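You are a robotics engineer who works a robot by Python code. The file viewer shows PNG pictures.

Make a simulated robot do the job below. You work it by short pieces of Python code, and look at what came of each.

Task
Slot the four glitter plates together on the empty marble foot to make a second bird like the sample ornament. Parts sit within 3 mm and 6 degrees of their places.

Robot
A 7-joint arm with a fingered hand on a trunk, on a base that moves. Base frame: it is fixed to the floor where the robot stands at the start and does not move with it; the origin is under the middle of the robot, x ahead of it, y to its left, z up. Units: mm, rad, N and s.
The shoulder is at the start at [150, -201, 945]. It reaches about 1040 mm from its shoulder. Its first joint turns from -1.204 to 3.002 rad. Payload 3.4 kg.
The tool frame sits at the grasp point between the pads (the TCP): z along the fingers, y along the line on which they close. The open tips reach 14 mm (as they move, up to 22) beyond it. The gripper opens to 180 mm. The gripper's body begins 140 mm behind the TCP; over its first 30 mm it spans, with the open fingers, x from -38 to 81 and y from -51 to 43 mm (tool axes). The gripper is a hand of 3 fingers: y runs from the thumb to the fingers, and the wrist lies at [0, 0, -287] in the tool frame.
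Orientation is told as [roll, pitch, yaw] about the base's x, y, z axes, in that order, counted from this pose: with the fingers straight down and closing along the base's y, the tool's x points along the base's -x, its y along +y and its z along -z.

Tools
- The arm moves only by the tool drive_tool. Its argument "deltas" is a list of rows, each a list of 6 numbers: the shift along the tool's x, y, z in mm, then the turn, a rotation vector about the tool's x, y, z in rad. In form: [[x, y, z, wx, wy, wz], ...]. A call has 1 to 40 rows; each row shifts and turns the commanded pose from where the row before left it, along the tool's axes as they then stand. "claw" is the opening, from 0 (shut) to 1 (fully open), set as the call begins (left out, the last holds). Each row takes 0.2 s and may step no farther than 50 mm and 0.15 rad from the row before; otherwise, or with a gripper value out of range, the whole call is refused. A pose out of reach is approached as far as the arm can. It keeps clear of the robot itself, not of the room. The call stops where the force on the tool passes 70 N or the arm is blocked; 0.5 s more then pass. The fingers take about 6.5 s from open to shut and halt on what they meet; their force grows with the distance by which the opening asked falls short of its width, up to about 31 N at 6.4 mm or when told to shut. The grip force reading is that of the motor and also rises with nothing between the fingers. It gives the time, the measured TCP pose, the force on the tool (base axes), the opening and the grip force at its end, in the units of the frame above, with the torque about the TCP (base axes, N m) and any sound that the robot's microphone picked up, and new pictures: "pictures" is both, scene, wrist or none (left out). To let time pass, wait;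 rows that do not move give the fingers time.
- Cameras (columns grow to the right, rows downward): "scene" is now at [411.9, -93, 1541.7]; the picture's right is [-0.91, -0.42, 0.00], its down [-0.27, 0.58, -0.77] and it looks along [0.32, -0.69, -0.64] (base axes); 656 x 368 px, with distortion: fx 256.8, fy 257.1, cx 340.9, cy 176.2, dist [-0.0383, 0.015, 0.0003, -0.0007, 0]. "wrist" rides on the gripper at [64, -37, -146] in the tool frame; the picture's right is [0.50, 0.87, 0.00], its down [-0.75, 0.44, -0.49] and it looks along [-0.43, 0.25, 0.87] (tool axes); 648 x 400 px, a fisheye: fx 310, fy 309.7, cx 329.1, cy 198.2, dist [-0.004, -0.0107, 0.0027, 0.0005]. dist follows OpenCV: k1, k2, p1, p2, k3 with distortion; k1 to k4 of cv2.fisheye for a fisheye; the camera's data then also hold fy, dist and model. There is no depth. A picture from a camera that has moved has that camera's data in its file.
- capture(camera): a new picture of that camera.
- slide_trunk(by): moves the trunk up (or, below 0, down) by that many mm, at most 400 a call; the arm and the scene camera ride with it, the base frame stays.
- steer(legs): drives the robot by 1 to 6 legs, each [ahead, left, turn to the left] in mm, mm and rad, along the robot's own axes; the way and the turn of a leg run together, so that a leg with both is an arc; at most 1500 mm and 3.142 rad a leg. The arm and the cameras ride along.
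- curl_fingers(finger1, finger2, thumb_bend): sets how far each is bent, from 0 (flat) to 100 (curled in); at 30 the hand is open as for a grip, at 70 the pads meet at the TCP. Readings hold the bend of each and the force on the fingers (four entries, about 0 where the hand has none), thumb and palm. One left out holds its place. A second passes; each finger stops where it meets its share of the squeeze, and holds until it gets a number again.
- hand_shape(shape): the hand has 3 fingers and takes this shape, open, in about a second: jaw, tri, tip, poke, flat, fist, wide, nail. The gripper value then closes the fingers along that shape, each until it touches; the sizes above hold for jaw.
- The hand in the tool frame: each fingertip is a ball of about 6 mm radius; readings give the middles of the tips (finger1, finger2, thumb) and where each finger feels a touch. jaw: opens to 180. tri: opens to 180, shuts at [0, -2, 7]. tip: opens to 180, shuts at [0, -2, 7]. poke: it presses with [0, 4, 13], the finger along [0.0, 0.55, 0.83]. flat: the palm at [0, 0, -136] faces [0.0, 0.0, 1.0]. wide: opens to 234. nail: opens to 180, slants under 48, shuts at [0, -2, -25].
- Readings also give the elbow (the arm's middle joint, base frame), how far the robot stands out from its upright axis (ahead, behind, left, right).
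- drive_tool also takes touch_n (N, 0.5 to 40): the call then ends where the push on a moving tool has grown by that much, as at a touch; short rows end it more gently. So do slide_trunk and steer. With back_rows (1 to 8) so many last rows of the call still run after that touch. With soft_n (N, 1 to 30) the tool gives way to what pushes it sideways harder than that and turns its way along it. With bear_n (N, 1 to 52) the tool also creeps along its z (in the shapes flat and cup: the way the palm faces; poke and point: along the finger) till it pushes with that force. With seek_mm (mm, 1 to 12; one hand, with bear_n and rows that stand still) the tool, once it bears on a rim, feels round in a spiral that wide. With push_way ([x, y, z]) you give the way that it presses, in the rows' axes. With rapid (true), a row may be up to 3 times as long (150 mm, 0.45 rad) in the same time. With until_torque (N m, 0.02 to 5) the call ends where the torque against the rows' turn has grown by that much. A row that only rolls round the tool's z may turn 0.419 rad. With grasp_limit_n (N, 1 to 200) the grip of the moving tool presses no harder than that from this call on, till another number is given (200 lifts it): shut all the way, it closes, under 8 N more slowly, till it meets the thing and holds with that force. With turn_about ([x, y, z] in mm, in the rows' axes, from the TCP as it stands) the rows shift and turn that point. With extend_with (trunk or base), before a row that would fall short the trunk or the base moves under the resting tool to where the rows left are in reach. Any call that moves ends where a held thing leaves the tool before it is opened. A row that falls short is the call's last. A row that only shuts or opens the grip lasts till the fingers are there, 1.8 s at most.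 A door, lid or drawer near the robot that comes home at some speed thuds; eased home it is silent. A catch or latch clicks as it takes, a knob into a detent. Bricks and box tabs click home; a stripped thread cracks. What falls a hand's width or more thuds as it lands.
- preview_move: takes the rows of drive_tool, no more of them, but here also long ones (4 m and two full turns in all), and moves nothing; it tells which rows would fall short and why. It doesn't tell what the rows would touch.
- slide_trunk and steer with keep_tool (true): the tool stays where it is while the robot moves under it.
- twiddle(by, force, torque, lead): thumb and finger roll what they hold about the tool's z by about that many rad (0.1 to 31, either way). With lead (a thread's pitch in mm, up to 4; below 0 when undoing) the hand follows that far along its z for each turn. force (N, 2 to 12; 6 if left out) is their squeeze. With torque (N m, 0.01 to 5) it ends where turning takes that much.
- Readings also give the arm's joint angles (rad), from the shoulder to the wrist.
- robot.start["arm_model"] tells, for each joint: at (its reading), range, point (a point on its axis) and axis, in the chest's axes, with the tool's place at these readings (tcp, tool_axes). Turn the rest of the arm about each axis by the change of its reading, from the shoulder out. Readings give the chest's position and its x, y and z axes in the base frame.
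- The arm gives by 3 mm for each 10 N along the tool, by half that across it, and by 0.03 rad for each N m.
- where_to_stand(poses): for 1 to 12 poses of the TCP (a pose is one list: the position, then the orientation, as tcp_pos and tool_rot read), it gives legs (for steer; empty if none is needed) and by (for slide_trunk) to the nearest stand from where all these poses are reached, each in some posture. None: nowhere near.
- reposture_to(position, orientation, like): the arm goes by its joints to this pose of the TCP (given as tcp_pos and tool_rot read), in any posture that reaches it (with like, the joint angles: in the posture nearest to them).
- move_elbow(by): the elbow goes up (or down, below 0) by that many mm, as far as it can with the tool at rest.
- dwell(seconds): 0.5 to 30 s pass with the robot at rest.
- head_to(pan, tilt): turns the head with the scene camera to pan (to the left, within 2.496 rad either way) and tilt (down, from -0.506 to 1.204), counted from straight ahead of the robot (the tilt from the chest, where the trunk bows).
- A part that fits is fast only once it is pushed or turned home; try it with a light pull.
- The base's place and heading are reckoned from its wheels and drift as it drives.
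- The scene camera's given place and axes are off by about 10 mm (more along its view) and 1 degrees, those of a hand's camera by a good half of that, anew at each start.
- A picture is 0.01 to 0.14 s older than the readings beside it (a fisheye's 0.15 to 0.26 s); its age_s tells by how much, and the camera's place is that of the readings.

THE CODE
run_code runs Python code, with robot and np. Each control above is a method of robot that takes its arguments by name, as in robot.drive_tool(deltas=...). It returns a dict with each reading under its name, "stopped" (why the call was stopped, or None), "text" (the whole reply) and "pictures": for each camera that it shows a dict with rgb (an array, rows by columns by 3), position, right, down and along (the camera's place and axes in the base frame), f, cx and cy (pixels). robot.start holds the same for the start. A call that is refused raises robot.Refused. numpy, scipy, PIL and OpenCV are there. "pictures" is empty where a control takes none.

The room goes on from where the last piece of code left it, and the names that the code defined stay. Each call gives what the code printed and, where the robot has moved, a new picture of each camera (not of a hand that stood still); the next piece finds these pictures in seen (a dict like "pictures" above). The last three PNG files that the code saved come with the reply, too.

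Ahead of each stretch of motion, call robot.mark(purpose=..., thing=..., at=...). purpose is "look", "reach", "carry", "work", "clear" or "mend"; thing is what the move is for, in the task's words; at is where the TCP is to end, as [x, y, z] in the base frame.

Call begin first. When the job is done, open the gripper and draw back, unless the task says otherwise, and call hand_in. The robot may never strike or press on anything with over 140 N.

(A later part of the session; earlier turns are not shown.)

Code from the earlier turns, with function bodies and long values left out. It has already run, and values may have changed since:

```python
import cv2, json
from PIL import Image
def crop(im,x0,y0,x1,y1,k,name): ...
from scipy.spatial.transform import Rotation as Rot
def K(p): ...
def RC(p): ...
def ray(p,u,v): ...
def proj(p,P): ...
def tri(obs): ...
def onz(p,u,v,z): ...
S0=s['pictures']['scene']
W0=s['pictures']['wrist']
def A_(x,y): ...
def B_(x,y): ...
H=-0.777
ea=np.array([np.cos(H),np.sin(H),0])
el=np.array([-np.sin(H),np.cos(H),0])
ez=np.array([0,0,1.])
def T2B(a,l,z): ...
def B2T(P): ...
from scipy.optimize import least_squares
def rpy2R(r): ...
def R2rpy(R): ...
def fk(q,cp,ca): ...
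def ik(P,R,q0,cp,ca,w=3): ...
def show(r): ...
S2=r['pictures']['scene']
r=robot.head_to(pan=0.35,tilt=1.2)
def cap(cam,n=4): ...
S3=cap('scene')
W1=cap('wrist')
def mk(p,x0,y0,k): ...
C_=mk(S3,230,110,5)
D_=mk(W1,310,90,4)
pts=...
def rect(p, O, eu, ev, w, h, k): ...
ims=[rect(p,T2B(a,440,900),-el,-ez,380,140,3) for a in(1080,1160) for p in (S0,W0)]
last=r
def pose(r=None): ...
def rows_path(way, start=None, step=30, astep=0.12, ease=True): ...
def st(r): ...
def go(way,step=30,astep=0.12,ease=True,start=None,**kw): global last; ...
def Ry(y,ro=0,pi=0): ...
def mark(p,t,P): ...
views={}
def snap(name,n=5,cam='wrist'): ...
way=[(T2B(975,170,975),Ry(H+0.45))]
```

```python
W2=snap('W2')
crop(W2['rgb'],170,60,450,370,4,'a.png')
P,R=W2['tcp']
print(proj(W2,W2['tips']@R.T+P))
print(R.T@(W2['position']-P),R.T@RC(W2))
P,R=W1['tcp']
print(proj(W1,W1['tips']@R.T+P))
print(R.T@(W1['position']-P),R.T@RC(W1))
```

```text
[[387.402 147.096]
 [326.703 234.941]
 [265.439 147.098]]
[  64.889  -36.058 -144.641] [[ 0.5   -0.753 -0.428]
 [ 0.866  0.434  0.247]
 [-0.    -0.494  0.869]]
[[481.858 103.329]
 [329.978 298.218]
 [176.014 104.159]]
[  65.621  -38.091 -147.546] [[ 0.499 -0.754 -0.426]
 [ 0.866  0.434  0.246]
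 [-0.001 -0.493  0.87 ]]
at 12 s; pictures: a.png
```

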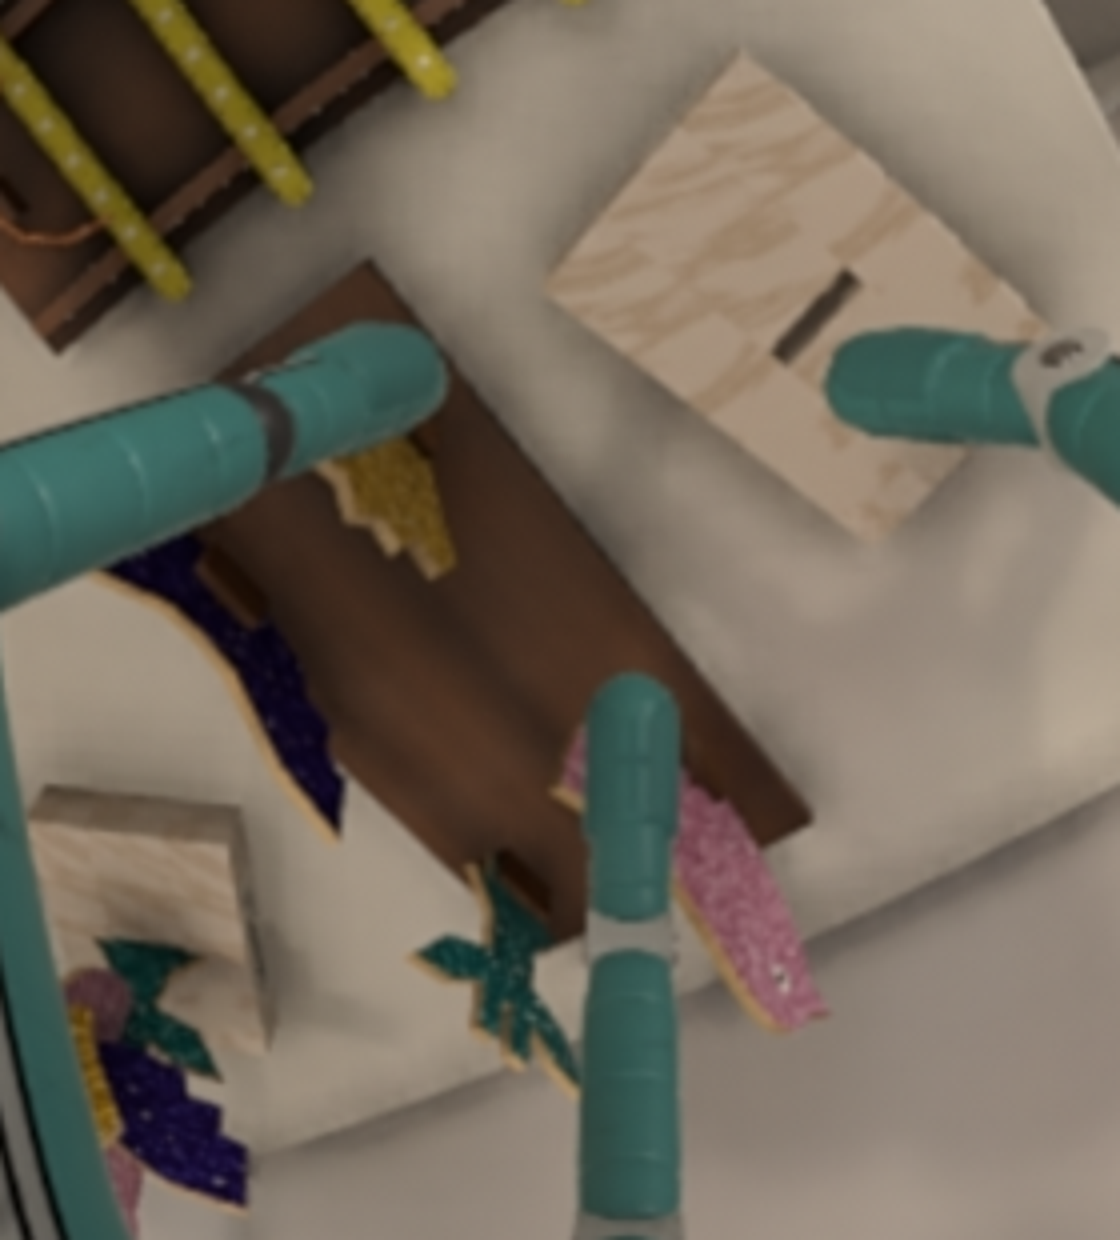

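```python
Rc0=np.array([[0.5,-0.7535,-0.427],[0.866,0.4345,0.2465],[0,-0.4935,0.8697]]);u_,_,v_=np.linalg.svd(Rc0);Rc0=u_@v_
tc0=np.array([64.3,-37.2,-146.2]);HE=np.zeros(6)
def camof(p,he=None):
    he=HE if he is None else he
    P,R=p['tcp'];Rc=R@Rot.from_rotvec(he[3:]).as_matrix()@Rc0
    q=dict(p);q['position']=P+R@(tc0+he[:3]);q['right'],q['down'],q['along']=Rc.T;return q
OBS={}
def add(v,x0,y0,k,**pts):
    for n,(x,y) in pts.items(): OBS.setdefault(n,{})[v]=(x0+(x+.5)/k-.5,y0+(y+.5)/k-.5)
add('W1',310,90,4,slotN=(549,196),slotF=(526,263),rackFL=(652,553),rackFR=(229,313),mNR=(427,84),mFR=(365,286),mFL=(628,357),beak=(713,686),tealR=(435,755),navyL=(355,695),yelL=(374,494),eye=(674,668))
add('W2',170,60,4,slotN=(853,274),slotF=(779,360),rackFL=(812,821),rackFR=(370,259),mNR=(743,48),mFR=(547,292),mFL=(871,545),beak=(829,1015),tealR=(410,958),navyL=(336,838),yelL=(434,576),eye=(781,977))
def tris():
    for n,o in OBS.items():
        if len(o)>1:
            X,e=tri([(camof(views[v]),*uv) for v,uv in o.items()]);print(n,B2T(X).round(1),e)
tris()
```

```text
slotN [939.6 216.1 812.1] [3.6, 3.6]
slotF [969.4 232.9 795.7] [2.4, 2.4]
rackFL [1087.8  490.6  673.3] [0.5, 0.5]
rackFR [1052.9  146.2  778.9] [3.4, 3.4]
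mNR [931.4 151.2 809.1] [3.2, 3.2]
mFR [1011.3  180.1  797.8] [2.4, 2.4]
mFL [976.6 296.3 801.4] [2.8, 2.8]
beak [1102.9  507.1  774.8] [2.7, 2.7]
tealR [1162.6  318.6  852.8] [0.3, 0.3]
navyL [1164.   278.4  831. ] [0.0, 0.0]
yelL [1074.9  220.8  831.2] [0.7, 0.7]
eye [1099.5  458.3  788.4] [2.0, 2.0]
at 12 s; pictures: none, as the robot has not moved
```

```python
go([(T2B(1050,255,965),Ry(H+1.0))],claw=0.35)
W3=snap('W3');P,R=W3['tcp'];print(R.T@(W3['position']-P))
crop(W3['rgb'],170,40,490,350,4,'a.png')
```

```text
stop: None t 13.7 T [1050.5  254.2  965.8] rot [-0.005, -0.004, 0.225] F [-0.1 -0.1 -0.8] M [ 0.01 -0.03  0.02] w 63.4 ff 0.0 [0.0, 0.0, 0.0, 0.0, 0.0, 0.1] tips [[32.1, 18.3, 7.5], [-33.1, 18.8, 7.5], [0.3, -37.4, 6.9]] q [2.595, 0.065, -1.468, 1.347, -1.047, 1.81, 1.937]
[  64.149  -35.662 -144.281]
at 14 s; pictures: scene, wrist, a.png
```

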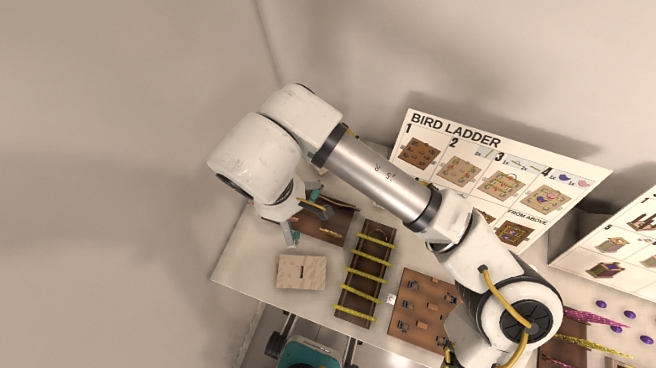

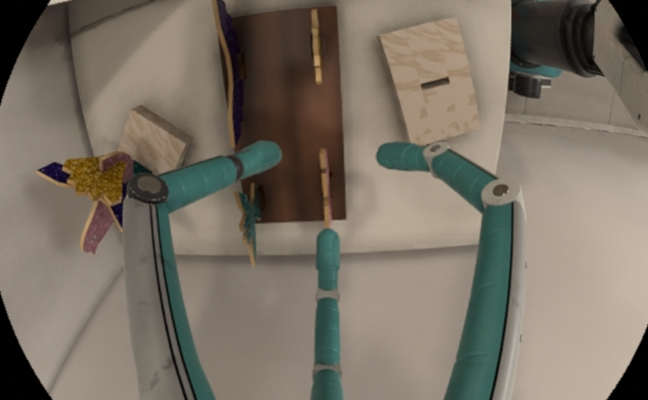

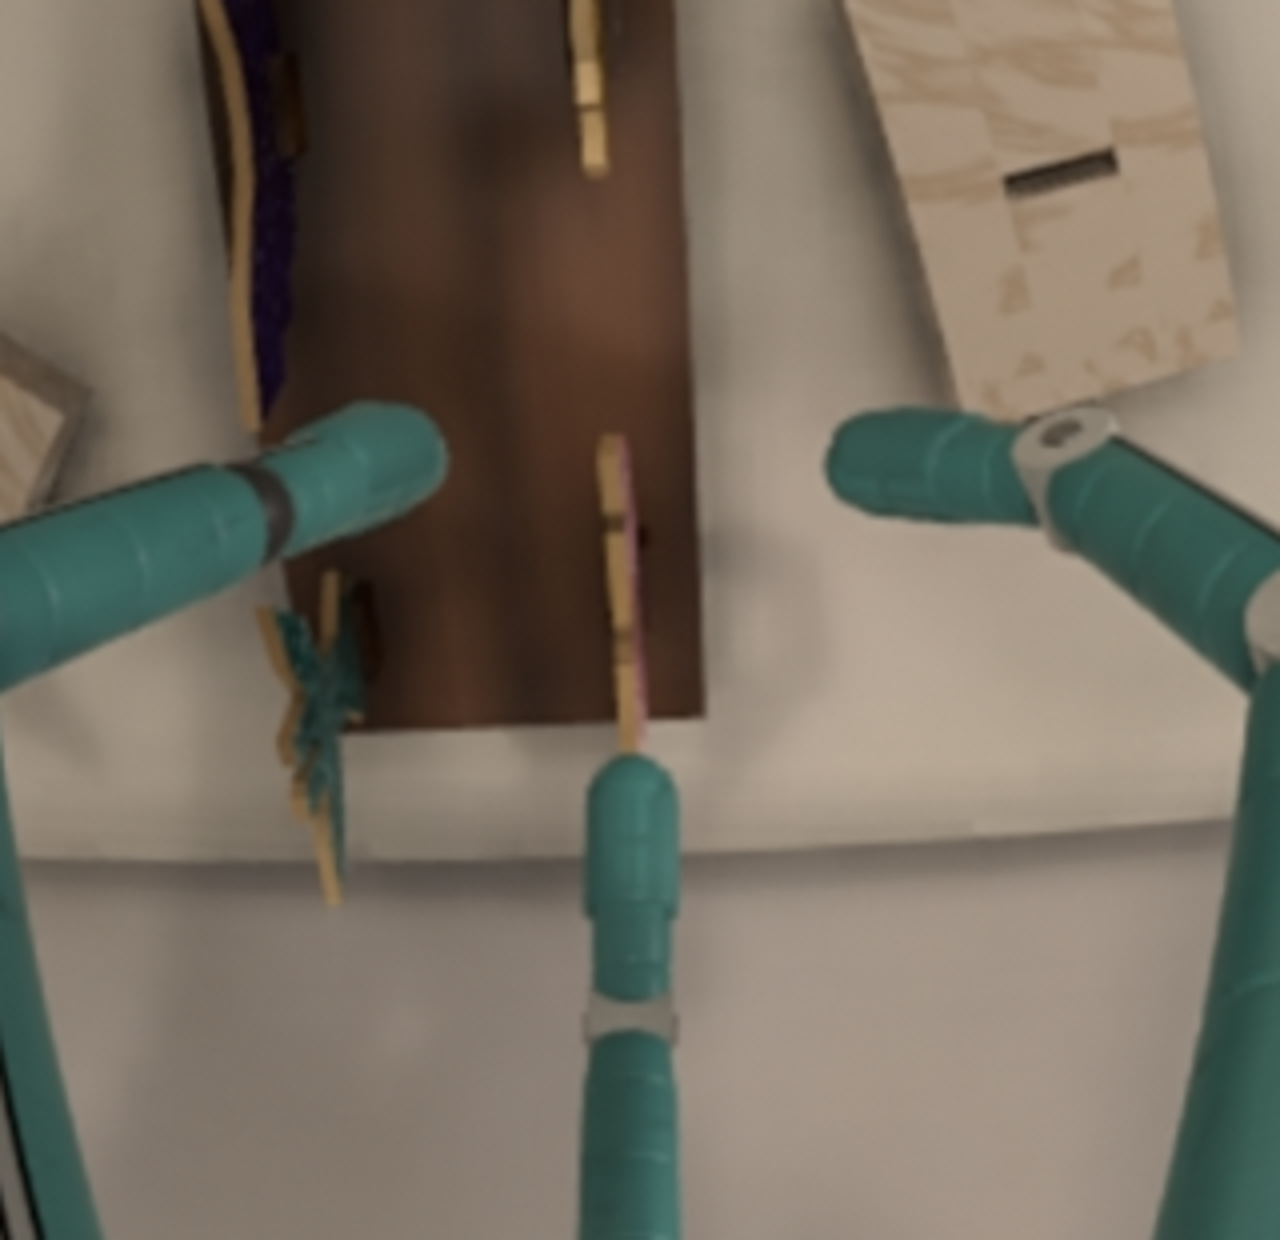

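```python
crop(W3['rgb'],190,0,500,160,4,'a.png')
crop(W3['rgb'],20,90,220,270,5,'b.png')
ims=[rect(camof(views[v]),T2B(1420,480,785),-el,-ea,560,580,1) for v in('W1','W2','W3')]
Image.fromarray(np.hstack(ims)).save('c.png')
```

```text
at 14 s; pictures: a.png, b.png, c.png
```

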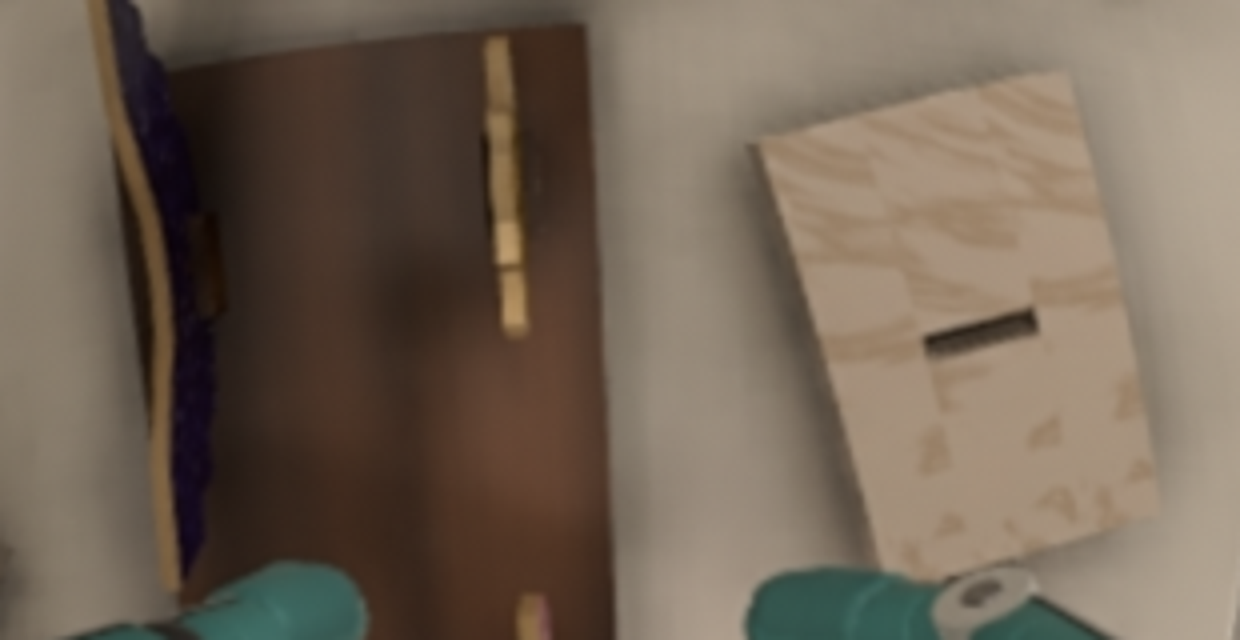

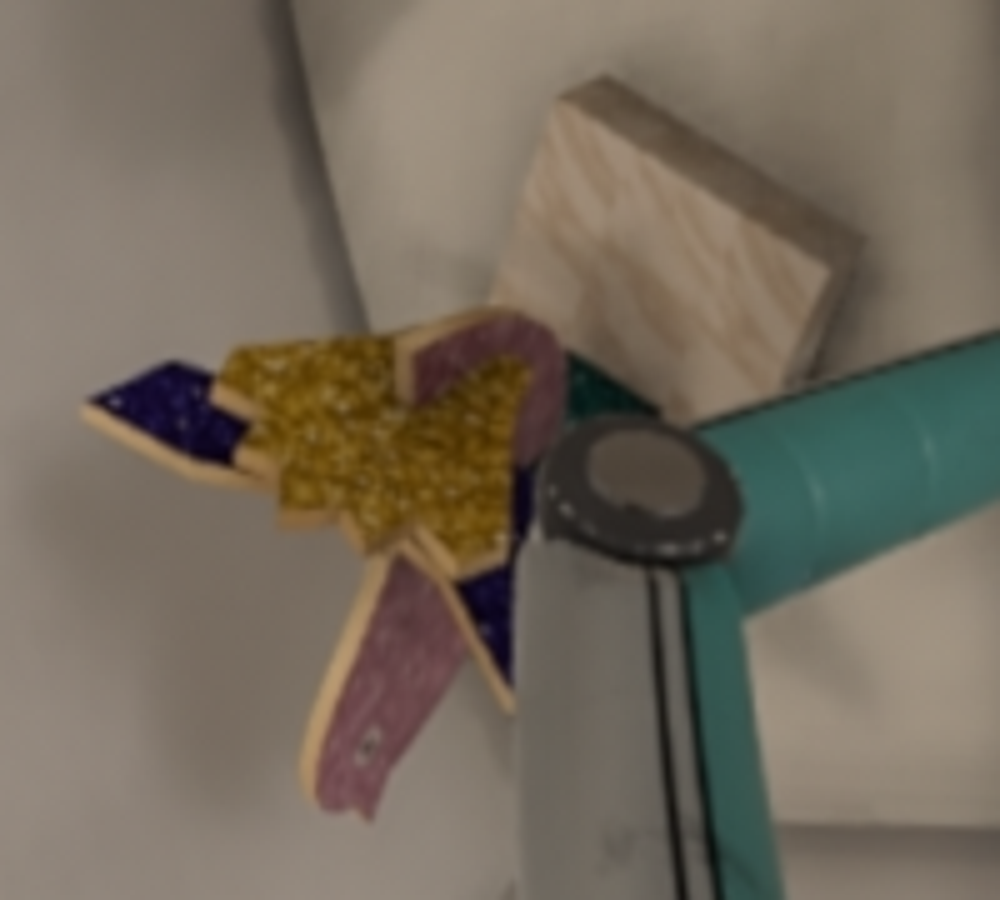

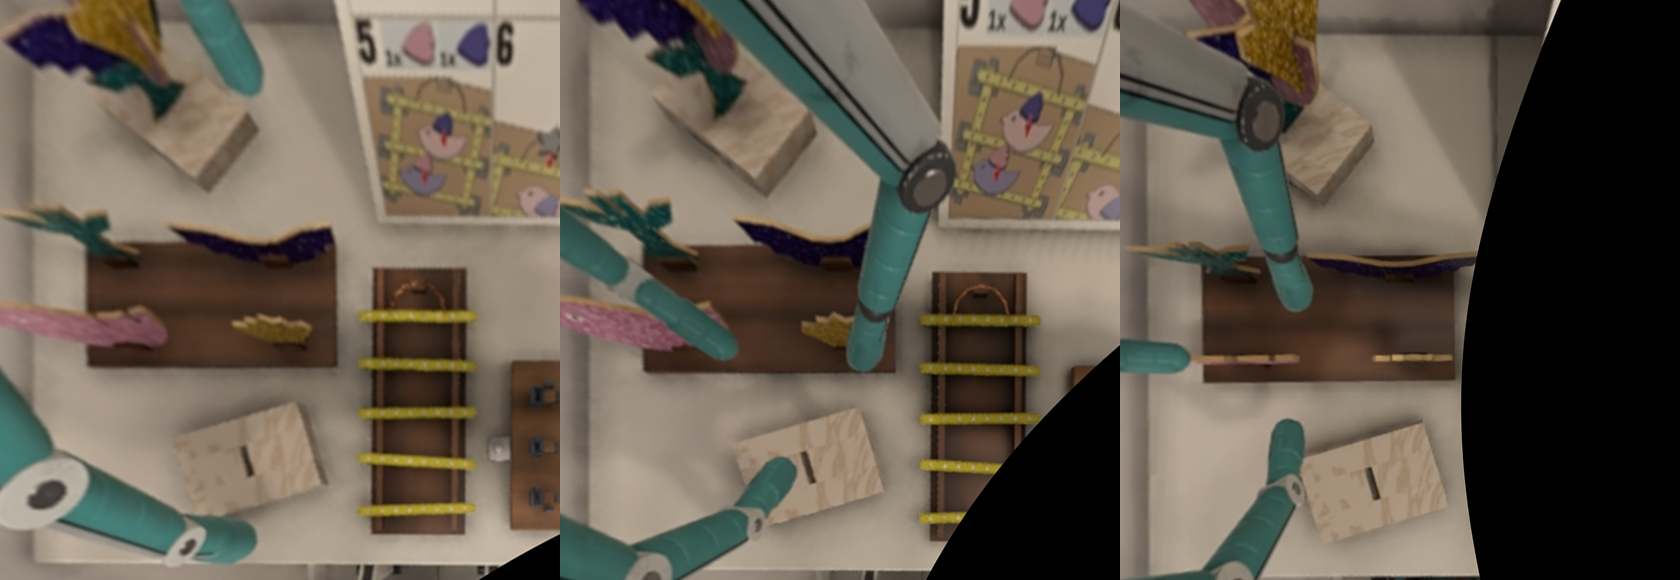

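```python
add('W3',190,0,4,slotN=(1037,320),slotF=(924,347),rackFR=(584,25),mNR=(1067,69),mFR=(761,144),mNL=(1160,510),navyL=(174,592),yelL=(516,334))
add('W3',170,40,4,rackFL=(706,717),tealR=(264,606),tealL=(334,906),tail=(611,436))
add('W3',20,90,5,sm1=(556,101),sm2=(829,268))
add('W2',170,60,4,sm1=(27,818),sm2=(228,843),tail=(555,792))
add('W1',310,90,4,sm1=(98,787),sm2=(259,741),tealL=(570,808))
def camof(p,he=None,mode=None):
    he=HE if he is None else he; mode=MODE if mode is None else mode
    P,R=p['tcp']
    if mode==1:
        R=RC(p)@Rc0.T;P=p['position']-R@tc0
    Rc=R@Rot.from_rotvec(he[3:6]).as_matrix()@Rc0
    q=dict(p);q['position']=P+R@(tc0+he[:3]);q['right'],q['down'],q['along']=Rc.T;return q
MODE=0
def BA(mode,sig=0.4,verbose=True):
    names=[n for n,o in OBS.items() if len(o)>1]
    X0=np.array([tri([(camof(views[v],np.zeros(6),mode),*uv) for v,uv in OBS[n].items()])[0] for n in names])
    def f(x):
        cams={v:camof(p,x[:6],mode) for v,p in views.items()};X=x[6:].reshape(-1,3);res=[]
        for n,Xn in zip(names,X):
            for v,uv in OBS[n].items():res+=list((proj(cams[v],Xn)[0]-uv)/sig)
        return np.r_[res,x[:3]/5,x[3:6]/0.012]
    o=least_squares(f,np.r_[np.zeros(6),X0.ravel()],loss='soft_l1',x_scale='jac')
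    cov=np.linalg.inv(o.jac.T@o.jac)
    print('mode',mode,'cost',o.cost,'he',o.x[:3],o.x[3:6]*1000,'sd',np.sqrt(np.diag(cov))[:6]*[1,1,1,1e3,1e3,1e3])
    X=dict(zip(names,o.x[6:].reshape(-1,3)));i=0
    for n in names:
        m=2*len(OBS[n])
        if verbose:print(n,B2T(X[n]).round(1),(o.fun[i:i+m]*sig).round(1))
        i+=m
    return o.x[:6],X
BA(0);BA(1);
```

```text
mode 0 cost 39.65378200542597 he [ 0.385 -5.631 -0.102] [ -7.087  10.62  -22.986] sd [1.604 1.557 5.    2.472 4.436 5.066]
slotN [932.2 211.1 817. ] [ 0.4 -0.3 -0.2  0.1 -0.  -0.1]
slotF [960.3 221.6 814.2] [-0.5  0.5 -0.1 -0.8  0.2  1.3]
rackFL [1033.7  377.2  804.2] [ 0.3  0.1  0.2  0.1 -0.2 -0.4]
rackFR [1041.8  141.3  795. ] [-0.  -0.7 -1.2  0.2  0.2  0.2]
mNR [925.7 146.5 814.1] [-0.1 -0.1 -0.2 -0.   0.1  0.2]
mFR [1001.6  172.9  813.9] [-0.3  0.2 -0.3 -0.3  0.3  1.2]
mFL [965.4 281.8 820.8] [-0.2  0.1  0.1 -0. ]
beak [1065.1  442.6  831.9] [ 0.  0. -0. -0.]
tealR [1134.8  298.7  877.4] [-0.2 -0.1  0.2  0.3 -0.  -0.1]
navyL [1139.9  266.7  851.3] [ 0.3 -0.1  1.4  0.1 -0.6 -0.6]
yelL [1059.3  212.8  848.7] [ 0.3  0.3  2.2 -0.1 -0.4 -0.5]
eye [1057.1  385.6  857.7] [ 0.1  0.1 -0.  -0.1]
tealL [1135.1  392.4  870.5] [-0.1 -0.2  1.5  0.1]
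tail [1056.4  257.8  891. ] [ 0.2  0.5 -2.6 -0.3]
sm1 [1279.3  226.7  803.1] [-0.1 -0.2  0.3  0.5 -0.2 -0.2]
sm2 [1209.   272.3  810.5] [-0.1 -0.1  0.2  0.6 -0.1 -0.5]
mode 1 cost 39.367211791784555 he [ 5.292 -6.45   0.076] [-1.267 11.464 -3.978] sd [1.647 1.593 5.    2.304 4.458 4.636]
slotN [929.9 208.  813.3] [ 0.1 -0.3 -0.2  0.1  0.   0. ]
slotF [958.3 218.1 810.5] [-0.6  0.5 -0.1 -0.7  0.2  1.4]
rackFL [1034.9  372.4  800.4] [ 0.1  0.1  0.2  0.1 -0.1 -0.3]
rackFR [1038.7  135.8  791.7] [ 0.  -0.6 -1.1  0.2  0.2  0.2]
mNR [922.1 143.3 810.5] [-0.2  0.  -0.1 -0.1  0.2  0.3]
mFR [998.9 168.4 810.5] [-0.4  0.2 -0.3 -0.3  0.3  1.2]
mFL [964.3 276.9 819.6] [-0.2  0.2  0.2 -0.1]
beak [1067.9  438.4  827.4] [-0. -0.  0.  0.]
tealR [1134.6  292.1  874.7] [-0.  -0.2  0.2  0.3 -0.1 -0.2]
navyL [1139.4  259.9  848.3] [ 0.5 -0.1  1.3  0.1 -0.7 -0.6]
yelL [1057.5  207.4  845.6] [ 0.4  0.3  2.2 -0.1 -0.4 -0.6]
eye [1059.3  382.7  852.4] [ 0.  0. -0. -0.]
tealL [1136.1  384.6  868.5] [-0.1 -0.2  1.6  0.1]
tail [1055.3  252.8  887.9] [ 0.2  0.5 -2.6 -0.3]
sm1 [1279.5  217.1  799.2] [-0.1 -0.2  0.5  0.2 -0.1 -0.1]
sm2 [1209.2  264.2  806.8] [-0.2 -0.2  0.3  0.4 -0.  -0.4]
at 14 s; pictures: none, as the robot has not moved
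```

```python
add('W1',310,90,4,swL=(378,977));add('W2',170,60,4,swL=(246,1212))
HE,X=BA(0,verbose=False)
print(B2T(tri([(camof(views[v]),*uv) for v,uv in OBS['swL'].items()]+[(camof(W3),20+515/5,90+712/5)])[0]), B2T(X['swL']))
def toolcam(p):
    q=dict(p);q['tcp']=(np.zeros(3),np.eye(3));return camof(q,mode=0)
def onplane(p,u,v,P0,n):
    o,d=ray(p,u,v);return o+d*((np.array(P0)-o)@n)/(d@n)
for nm,p,uvs in(('open',W1,[(126,184),(170,128),(178,107),(140,390)]),('63',W3,[(147,186),(234,160),(268,152),(165,390)])):
    for uv in uvs:print(nm,uv,onplane(toolcam(p),*uv,[7,0,0],np.array([1,0,0])),onplane(toolcam(p),*uv,[0,0,0],np.array([1,0,0])))
for uv in[(200,255),(300,255),(450,247)]:print(B2T(onz(camof(W3),*uv,790)))
S4=cap('scene');crop(S4['rgb'],190,70,390,300,4,'a.png')
```

```text
mode 0 cost 40.34963689415528 he [ 0.153 -5.992 -0.104] [ -8.183  10.324 -23.972] sd [1.592 1.56  5.    2.402 4.484 5.065]
[1196.949  298.072  951.825] [1215.     323.054  931.763]
open (126, 184) [  7.    -74.393 -78.877] [  0.    -78.194 -70.662]
open (170, 128) [  7.    -80.922 -35.758] [  0.    -85.519 -22.289]
open (178, 107) [  7.    -88.462 -13.291] [  0.    -93.977   2.916]
open (140, 390) [   7.     -45.956 -128.41 ] [   0.     -46.293 -126.229]
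63 (147, 186) [  7.    -69.054 -74.941] [  0.    -72.205 -66.247]
63 (234, 160) [  7.    -51.025 -34.441] [  0.    -51.979 -20.811]
63 (268, 152) [  7.    -39.822 -10.973] [  0.    -39.411   5.515]
63 (165, 390) [   7.     -41.749 -126.291] [   0.     -41.573 -123.853]
[1240.805  446.675  790.   ]
[1094.278  444.504  790.   ]
[884.955 440.453 790.   ]
at 14 s; pictures: a.png
```

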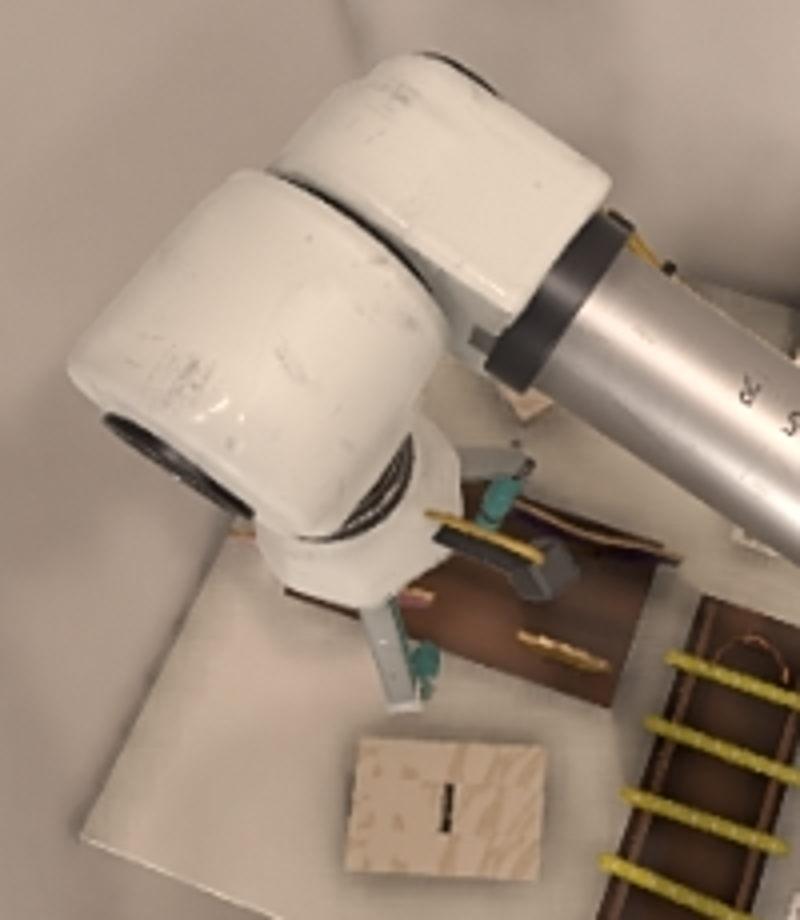

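```python
def ballpts(c,X,r=6,n=40):
    o=c['position'];d=X-o;D=np.linalg.norm(d);d/=D;u=np.cross(d,[0,0,1.]);u/=np.linalg.norm(u);v=np.cross(d,u)
    t=np.linspace(0,2*np.pi,n);return proj(c,X+r/np.sqrt(1-(r/D)**2)*(np.outer(np.cos(t),u)+np.outer(np.sin(t),v)))
def zoom(p,cx,cy,h,k,polys=(),w=None,dots=(),gain=1):
    w=w or h;x0=int(round(cx-w));y0=int(round(cy-h))
    M=np.array([[k,0,-x0*k+(k-1)/2],[0,k,-y0*k+(k-1)/2]],float)
    im=cv2.warpAffine(p['rgb'],M,(2*w*k,2*h*k),flags=cv2.INTER_CUBIC)
    im=np.clip(im*float(gain),0,255).astype(np.uint8)
    cols=[(255,0,0),(255,255,0),(0,255,255),(0,255,0),(255,0,255)]
    for i,pl in enumerate(polys):
        q=(np.array(pl)@M[:,:2].T+M[:,2]);cv2.polylines(im,[(q*16).astype(np.int32)],False,cols[i%5],1,cv2.LINE_AA,4)
    for d in dots:
        q=(np.array(d)@M[:,:2].T+M[:,2]);cv2.circle(im,tuple((q*16).astype(int).tolist()),24,(255,0,0),-1,cv2.LINE_AA,4)
    return im
def toolcam(p,he=None):
    q=dict(p);q['tcp']=(np.zeros(3),np.eye(3));return camof(q,he,mode=0)
rows=[]
for p in(W1,W2,W3):
    c0=toolcam(p,np.zeros(6));c1=toolcam(p)
    rows.append(np.hstack([zoom(p,*proj(c0,t)[0],24,8,[ballpts(c0,t),ballpts(c1,t)]) for t in p['tips']]))
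Image.fromarray(np.vstack(rows)).save('a.png')
```

```text
at 14 s; pictures: a.png
```

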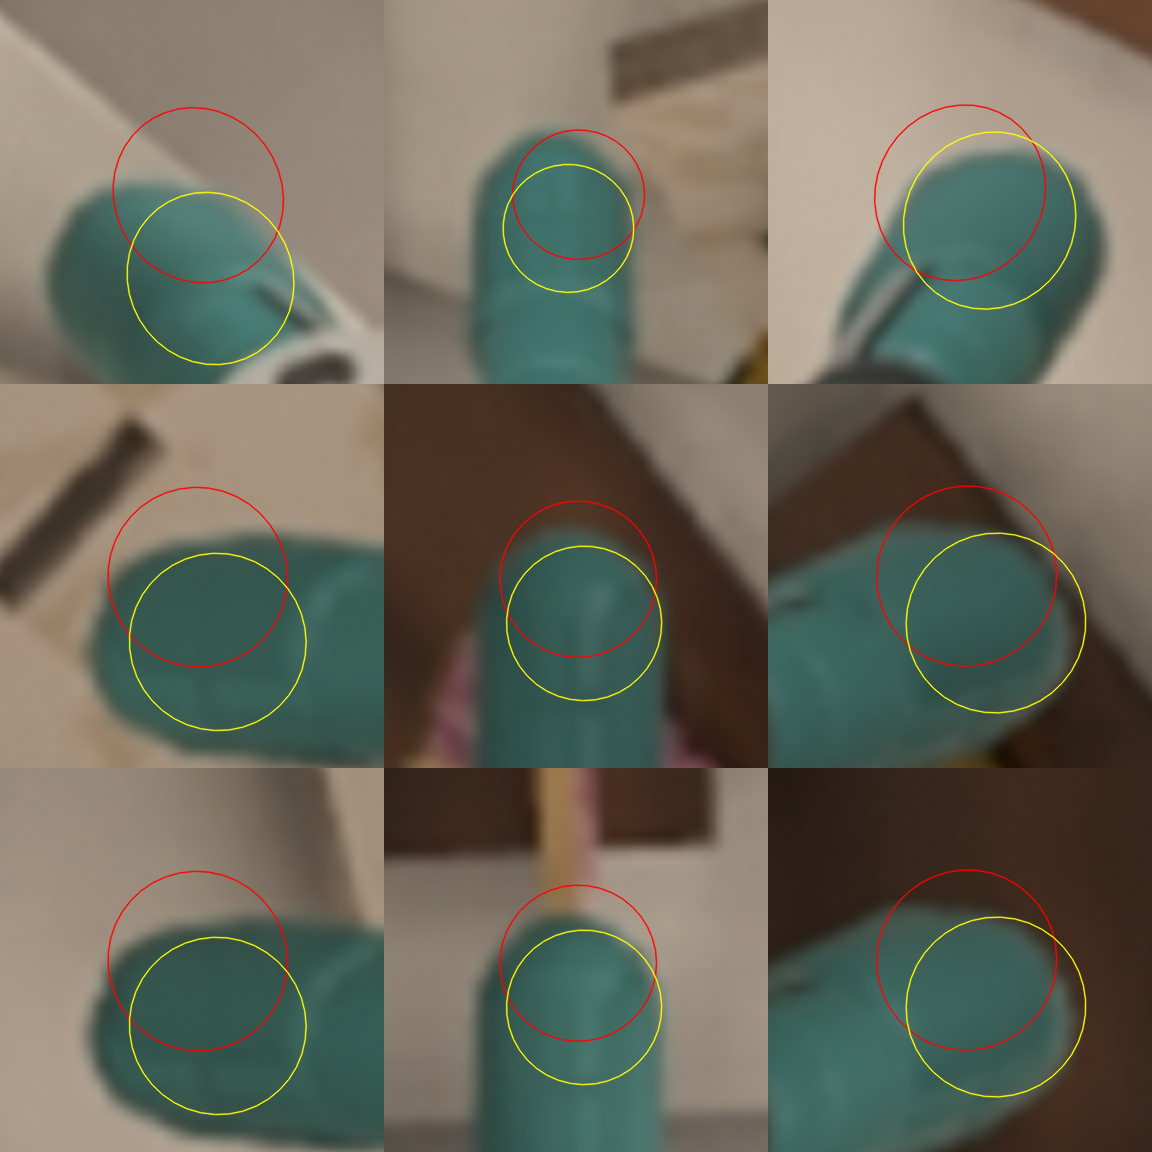

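```python
from scipy.ndimage import map_coordinates, gaussian_filter1d
def samp(im,pts): return np.stack([map_coordinates(im[...,c].astype(float),[pts[...,1],pts[...,0]],order=3,mode='nearest') for c in range(3)],-1)
def tip_sil(p,c,ang,span=70,rr=(6,19)):
    A=np.radians(np.linspace(ang-span,ang+span,15));rs=np.arange(*rr,.1)
    pts=np.array(c)+rs[None,:,None]*np.stack([np.cos(A),np.sin(A)],-1)[:,None,:]
    v=samp(p['rgb'],pts);g=v[...,1]-v[...,0];out=[]
    for gi,pi in zip(g,pts):
        th=(gi[:15].mean()+gi[-15:].mean())/2;out.append(pi[np.argmax(gi<th)])
    return np.array(out)
SIL=[]
for gi,(p,cs) in enumerate(((W0,[((478,113),-130),((327,300),-90),((180,109),-52)]),(W1,[((478,113),-130),((327,300),-90),((180,109),-52)]),(W2,[((388,155),175),((327,239),-90),((268,153),-5)]),(W3,[((388,155),175),((327,239),-90),((268,153),-5)]))):
    for fi,(c,a) in enumerate(cs):SIL.append((gi//2,fi,p,tip_sil(p,c,a,rr=(4,15) if fi==1 else (7,19))))
TIP0=[(95.7,7.0),(37.5,7.3)]
FA=np.radians([30,150,270])
def rays(p,uv):
    uv=np.array(uv,float);xd=(uv-[p['cx'],p['cy']])/[p['f'],p['fy']];td=np.linalg.norm(xd,axis=1);t=td.copy();k=p['dist']
    for i in range(10):t=td/(1+k[0]*t**2+k[1]*t**4+k[2]*t**6+k[3]*t**8)
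    return np.c_[np.sin(t)[:,None]*xd/td[:,None],np.cos(t)]@RC(p).T
def tipres(he,tp):
    c=toolcam(W1,he);res=[]
    for g,fi,p,uv in SIL:
        r_,z_=TIP0[g][0]+tp[1+2*g],TIP0[g][1]+tp[2+2*g]
        Xc=np.array([r_*np.cos(FA[fi]),r_*np.sin(FA[fi]),z_]);d=rays(c,uv)
        res+=list((np.linalg.norm(np.cross(d,Xc-c['position']),axis=1)-7.2-tp[0])/0.8)
    return np.r_[res,tp/1.0]
o=least_squares(lambda x:np.r_[tipres(x[:6],x[6:]),x[:3]/5,x[3:6]/.012],np.zeros(11),x_scale='jac');print(o.x*np.r_[1,1,1,1e3,1e3,1e3,np.ones(5)],o.cost,np.sqrt(np.diag(np.linalg.inv(o.jac.T@o.jac))))
def BA(mode,sig=0.5,verbose=True,sp=0.7,sr=0.003):
    names=[n for n,o in OBS.items() if len(o)>1];vs=[v for v in views if any(v in OBS[n] for n in names)];nt=1+2*len(TIP0)
    X0=np.array([tri([(camof(views[v],HE,mode),*uv) for v,uv in OBS[n].items()])[0] for n in names])
    idx={v:[i for i,n in enumerate(names) if v in OBS[n]] for v in vs};uvs={v:np.array([OBS[names[i]][v] for i in idx[v]]) for v in vs}
    def parts(x):
        D=x[6+nt:6+nt+6*len(vs)].reshape(-1,6);X=x[6+nt+6*len(vs):].reshape(-1,3);res={}
        for v,d in zip(vs,D):
            c=camof(views[v],x[:6],mode);dR=Rot.from_rotvec(d[3:]).as_matrix();P=views[v]['tcp'][0]
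            c['position']=P+dR@(c['position']-P)+d[:3];c['right'],c['down'],c['along']=(dR@RC(c)).T
            res[v]=proj(c,X[idx[v]])-uvs[v]
        return D,X,res
    def f(x):
        D,X,res=parts(x)
        return np.r_[np.concatenate([res[v].ravel() for v in vs])/sig,tipres(x[:6],x[6:6+nt]),x[:3]/5,x[3:6]/0.012,(D/([sp]*3+[sr]*3)).ravel()]
    o=least_squares(f,np.r_[HE,np.zeros(nt+6*len(vs)),X0.ravel()],loss='soft_l1',f_scale=1.5,x_scale='jac')
    cov=np.linalg.inv(o.jac.T@o.jac);D,X,res=parts(o.x)
    print('mode',mode,'cost',round(o.cost,1),'he',o.x[:3],o.x[3:6]*1000,'sd',np.sqrt(np.diag(cov))[:6]*[1,1,1,1e3,1e3,1e3],'tips',o.x[6:6+nt])
    for v,d in zip(vs,D):print(' ',v,B2T(d[:3]).round(1),(B2T(d[3:])*1e3).round(1),'rms',res[v].std().round(2))
    if verbose:
        for i,n in enumerate(names):print(n,B2T(X[i]).round(1),' '.join(v+str(res[v][idx[v].index(i)].round(1)) for v in OBS[n]))
    return o.x[:6],dict(zip(names,X)),dict(zip(vs,D))
he1,X1,_=BA(1,verbose=False);HE,X,DV=BA(0)
```

```text
[  3.721  -3.086  -3.857   1.702   9.529 -11.248  -0.143  -0.864   0.105   0.812   0.049] 8.480010366906752 [0.938 1.051 1.665 0.005 0.004 0.002 0.182 0.88  0.746 0.422 0.744]
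mode 1 cost 37.6 he [ 3.686 -3.642 -4.47 ] [ -0.419  11.063 -11.896] sd [0.926 0.708 1.655 3.508 3.129 1.463] tips [-0.129 -0.53   0.111  0.937  0.049]
  W1 [-0.1  0.3 -0.1] [0.5 0.5 2. ] rms 0.34
  W2 [-0.2 -0.6 -0. ] [-0.1 -0.4  1.8] rms 0.61
  W3 [0.2 0.2 0.1] [-0.1  0.2 -4.6] rms 0.39
mode 0 cost 37.5 he [ 3.208 -4.004 -3.53 ] [ -3.586  11.612 -12.507] sd [0.984 0.724 1.788 3.568 3.137 1.475] tips [-0.14  -1.015  0.068  0.773  0.058]
  W1 [-0.1  0.   0.2] [0.7 0.2 1.3] rms 0.33
  W2 [ 0.3 -0.1 -0. ] [ 0.9 -1.8  1.9] rms 0.62
  W3 [-0.2  0.1 -0.1] [-1.   1.7 -4. ] rms 0.38
slotN [930.7 209.9 822.1] W1[ 0.3 -0.4] W2[0.1 0.4] W3[-0.2 -0.4]
slotF [958.8 219.4 820.3] W1[-0.6  0.5] W2[-0.1 -0.6] W3[0.3 0.7]
rackFL [1033.6  374.8  807.7] W1[0.1 0. ] W2[0.2 0.1] W3[-0.1 -0.2]
rackFR [1038.5  139.4  801.6] W1[ 0.2 -0.7] W2[-0.8  0.2] W3[0.1 0.2]
mNR [923.7 145.7 819.9] W1[-0.  -0.1] W2[0.2 0.2] W3[-0.1 -0.3]
mFR [999.2 170.7 820.6] W1[-0.4  0.2] W2[-0.3 -0.3] W3[0.3 0.5]
mFL [963.9 276.9 830.2] W1[-0.2  0.2] W2[ 0.2 -0.1]
beak [1065.8  441.2  834.1] W1[-0. -0.] W2[0. 0.]
tealR [1132.7  294.5  882.5] W1[-0.3 -0.2] W2[-0.1  0.1] W3[0.1 0.1]
navyL [1137.   262.   857.9] W1[0.2 0. ] W2[0.9 0.2] W3[-0.5 -0.6]
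yelL [1056.8  209.8  854.7] W1[0.2 0.4] W2[2. 0.] W3[-0.5 -0.7]
eye [1057.4  384.3  860.2] W1[0. 0.] W2[-0. -0.]
tealL [1134.7  387.3  874.8] W3[-0.2 -0.3] W1[0.9 0.1]
tail [1054.4  255.6  894.8] W3[0.4 0.9] W2[-2.2 -0.5]
sm1 [1272.9  220.3  811.8] W3[ 0.1 -0. ] W2[0.  0.2] W1[-0.2 -0.1]
sm2 [1205.2  266.6  817.5] W3[0.1 0.1] W2[-0.1  0.4] W1[-0.3 -0.4]
swL [1212.9  318.7  935.7] W1[0.4 0.4] W2[-0.1 -0.4]
at 14 s; pictures: none, as the robot has not moved
```

```python
for uv in[(68,370),(240,172),(400,55)]:
    print([B2T(onz(S4,190+uv[0]/4,70+uv[1]/4,z)).round() for z in(1230,1260,1300)])
Y0=H+np.pi/2
way=[(T2B(1132,338,945),Ry(Y0))]
print(robot.preview_move(deltas=rows_path(way))['text'])
ext=max(B2T(onz(S4,190+uv[0]/4,70+uv[1]/4,1230))[1] for uv in[(68,370),(240,172),(400,55)])-254
print(ext)
if ext<88:
    go(way,claw=0.25)
    W4=snap('W4');P,R=W4['tcp'];print(R.T@(W4['position']-P))
    crop(W4['rgb'],170,0,490,290,4,'a.png')
```

```text
[array([1029.,  317., 1230.]), array([1022.,  296., 1260.]), array([1013.,  268., 1300.])]
[array([1107.,  301., 1230.]), array([1092.,  281., 1260.]), array([1071.,  256., 1300.])]
[array([1166.,  272., 1230.]), array([1144.,  256., 1260.]), array([1115.,  235., 1300.])]
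every row is in reach
fingertips at the last pose, as now bent (base frame): [[1007.0, -562.0, 937.0], [1054.0, -515.0, 937.0], [1071.0, -579.0, 937.0]]
62.76197501518942
stop: None t 15.6 T [1131.8  338.1  944.2] rot [0.007, -0.004, 0.79] F [0.6 0.4 0.9] M [-0.01 -0.02  0.05] w 45.2 ff 0.0 [0.0, 0.0, 0.0, 0.0, 0.0, 0.1] tips [[25.2, 14.3, 6.8], [-24.9, 14.1, 6.6], [0.0, -29.0, 6.5]] q [2.522, -0.211, -1.497, 0.84, -1.175, 1.857, 1.127]
[  61.885  -35.676 -145.602]
at 16 s; pictures: scene, wrist, a.png
```

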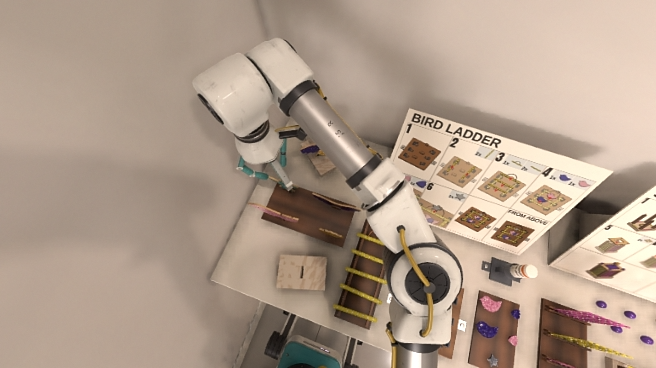

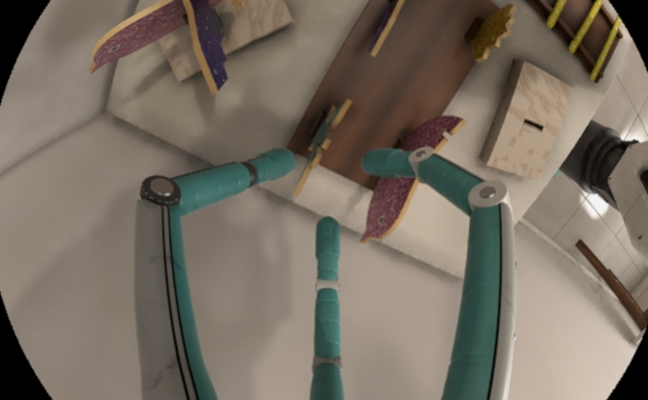

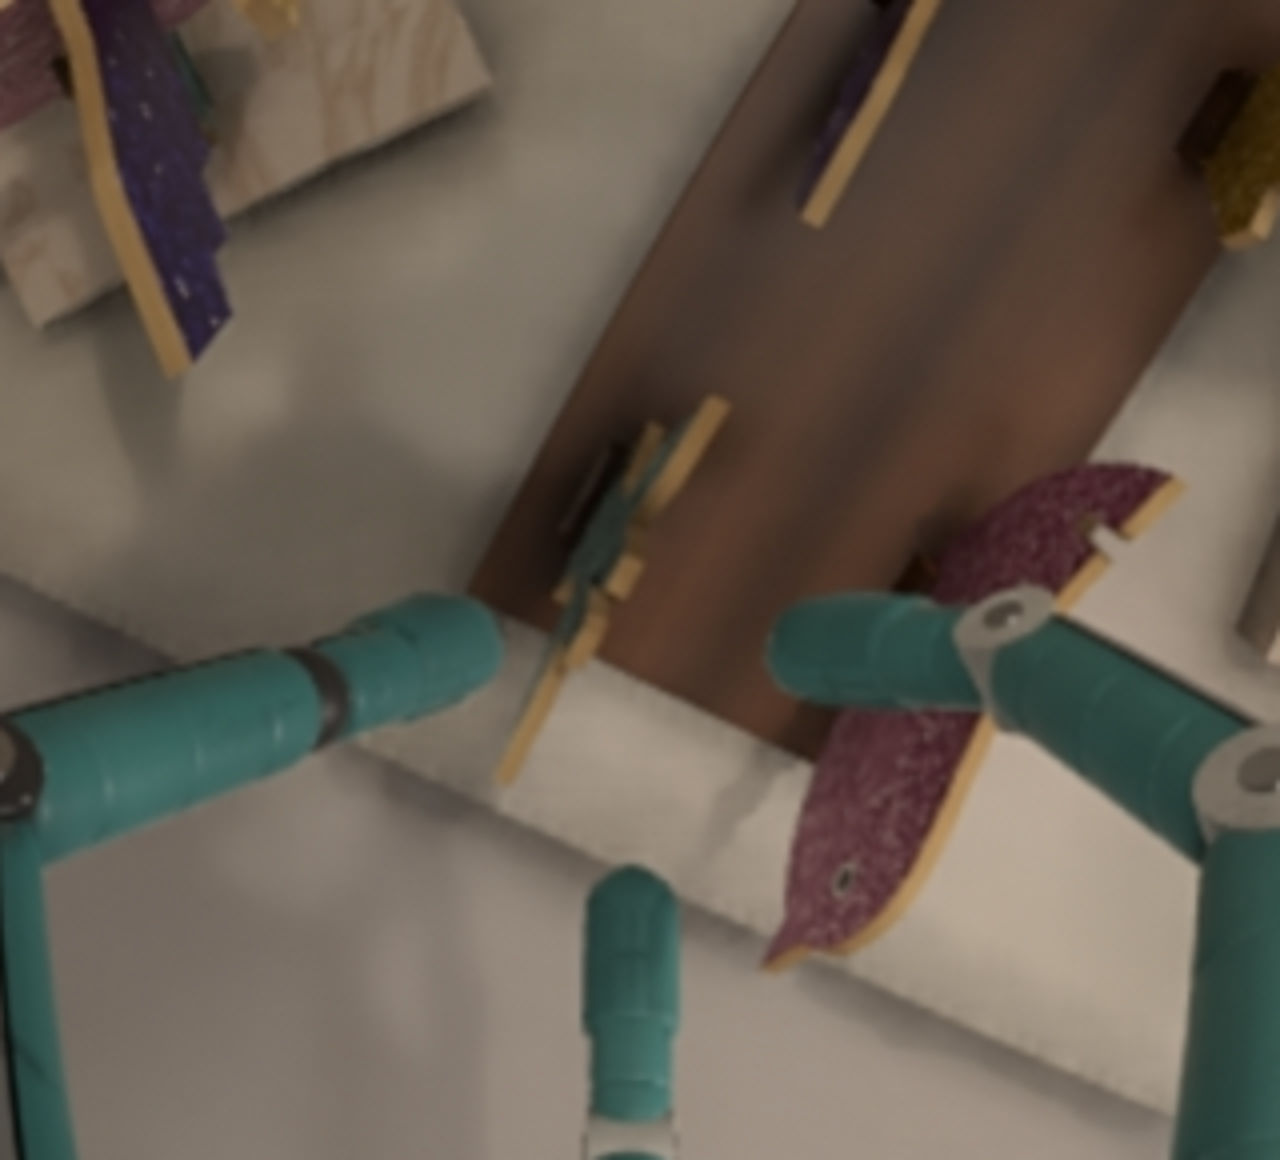

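```python
crop(W4['rgb'],440,0,620,200,5,'a.png')
# teal close-ups
Image.fromarray(np.vstack([np.hstack([zoom(W1,435,275,30,10,gain=1.5),zoom(W2,296,304,30,10,gain=1.5)]),np.hstack([zoom(W3,250,225,50,6,gain=1.5),zoom(W4,324,148,50,6,gain=1.5)])])).save('b.png')
```

```text
at 16 s; pictures: a.png, b.png
```

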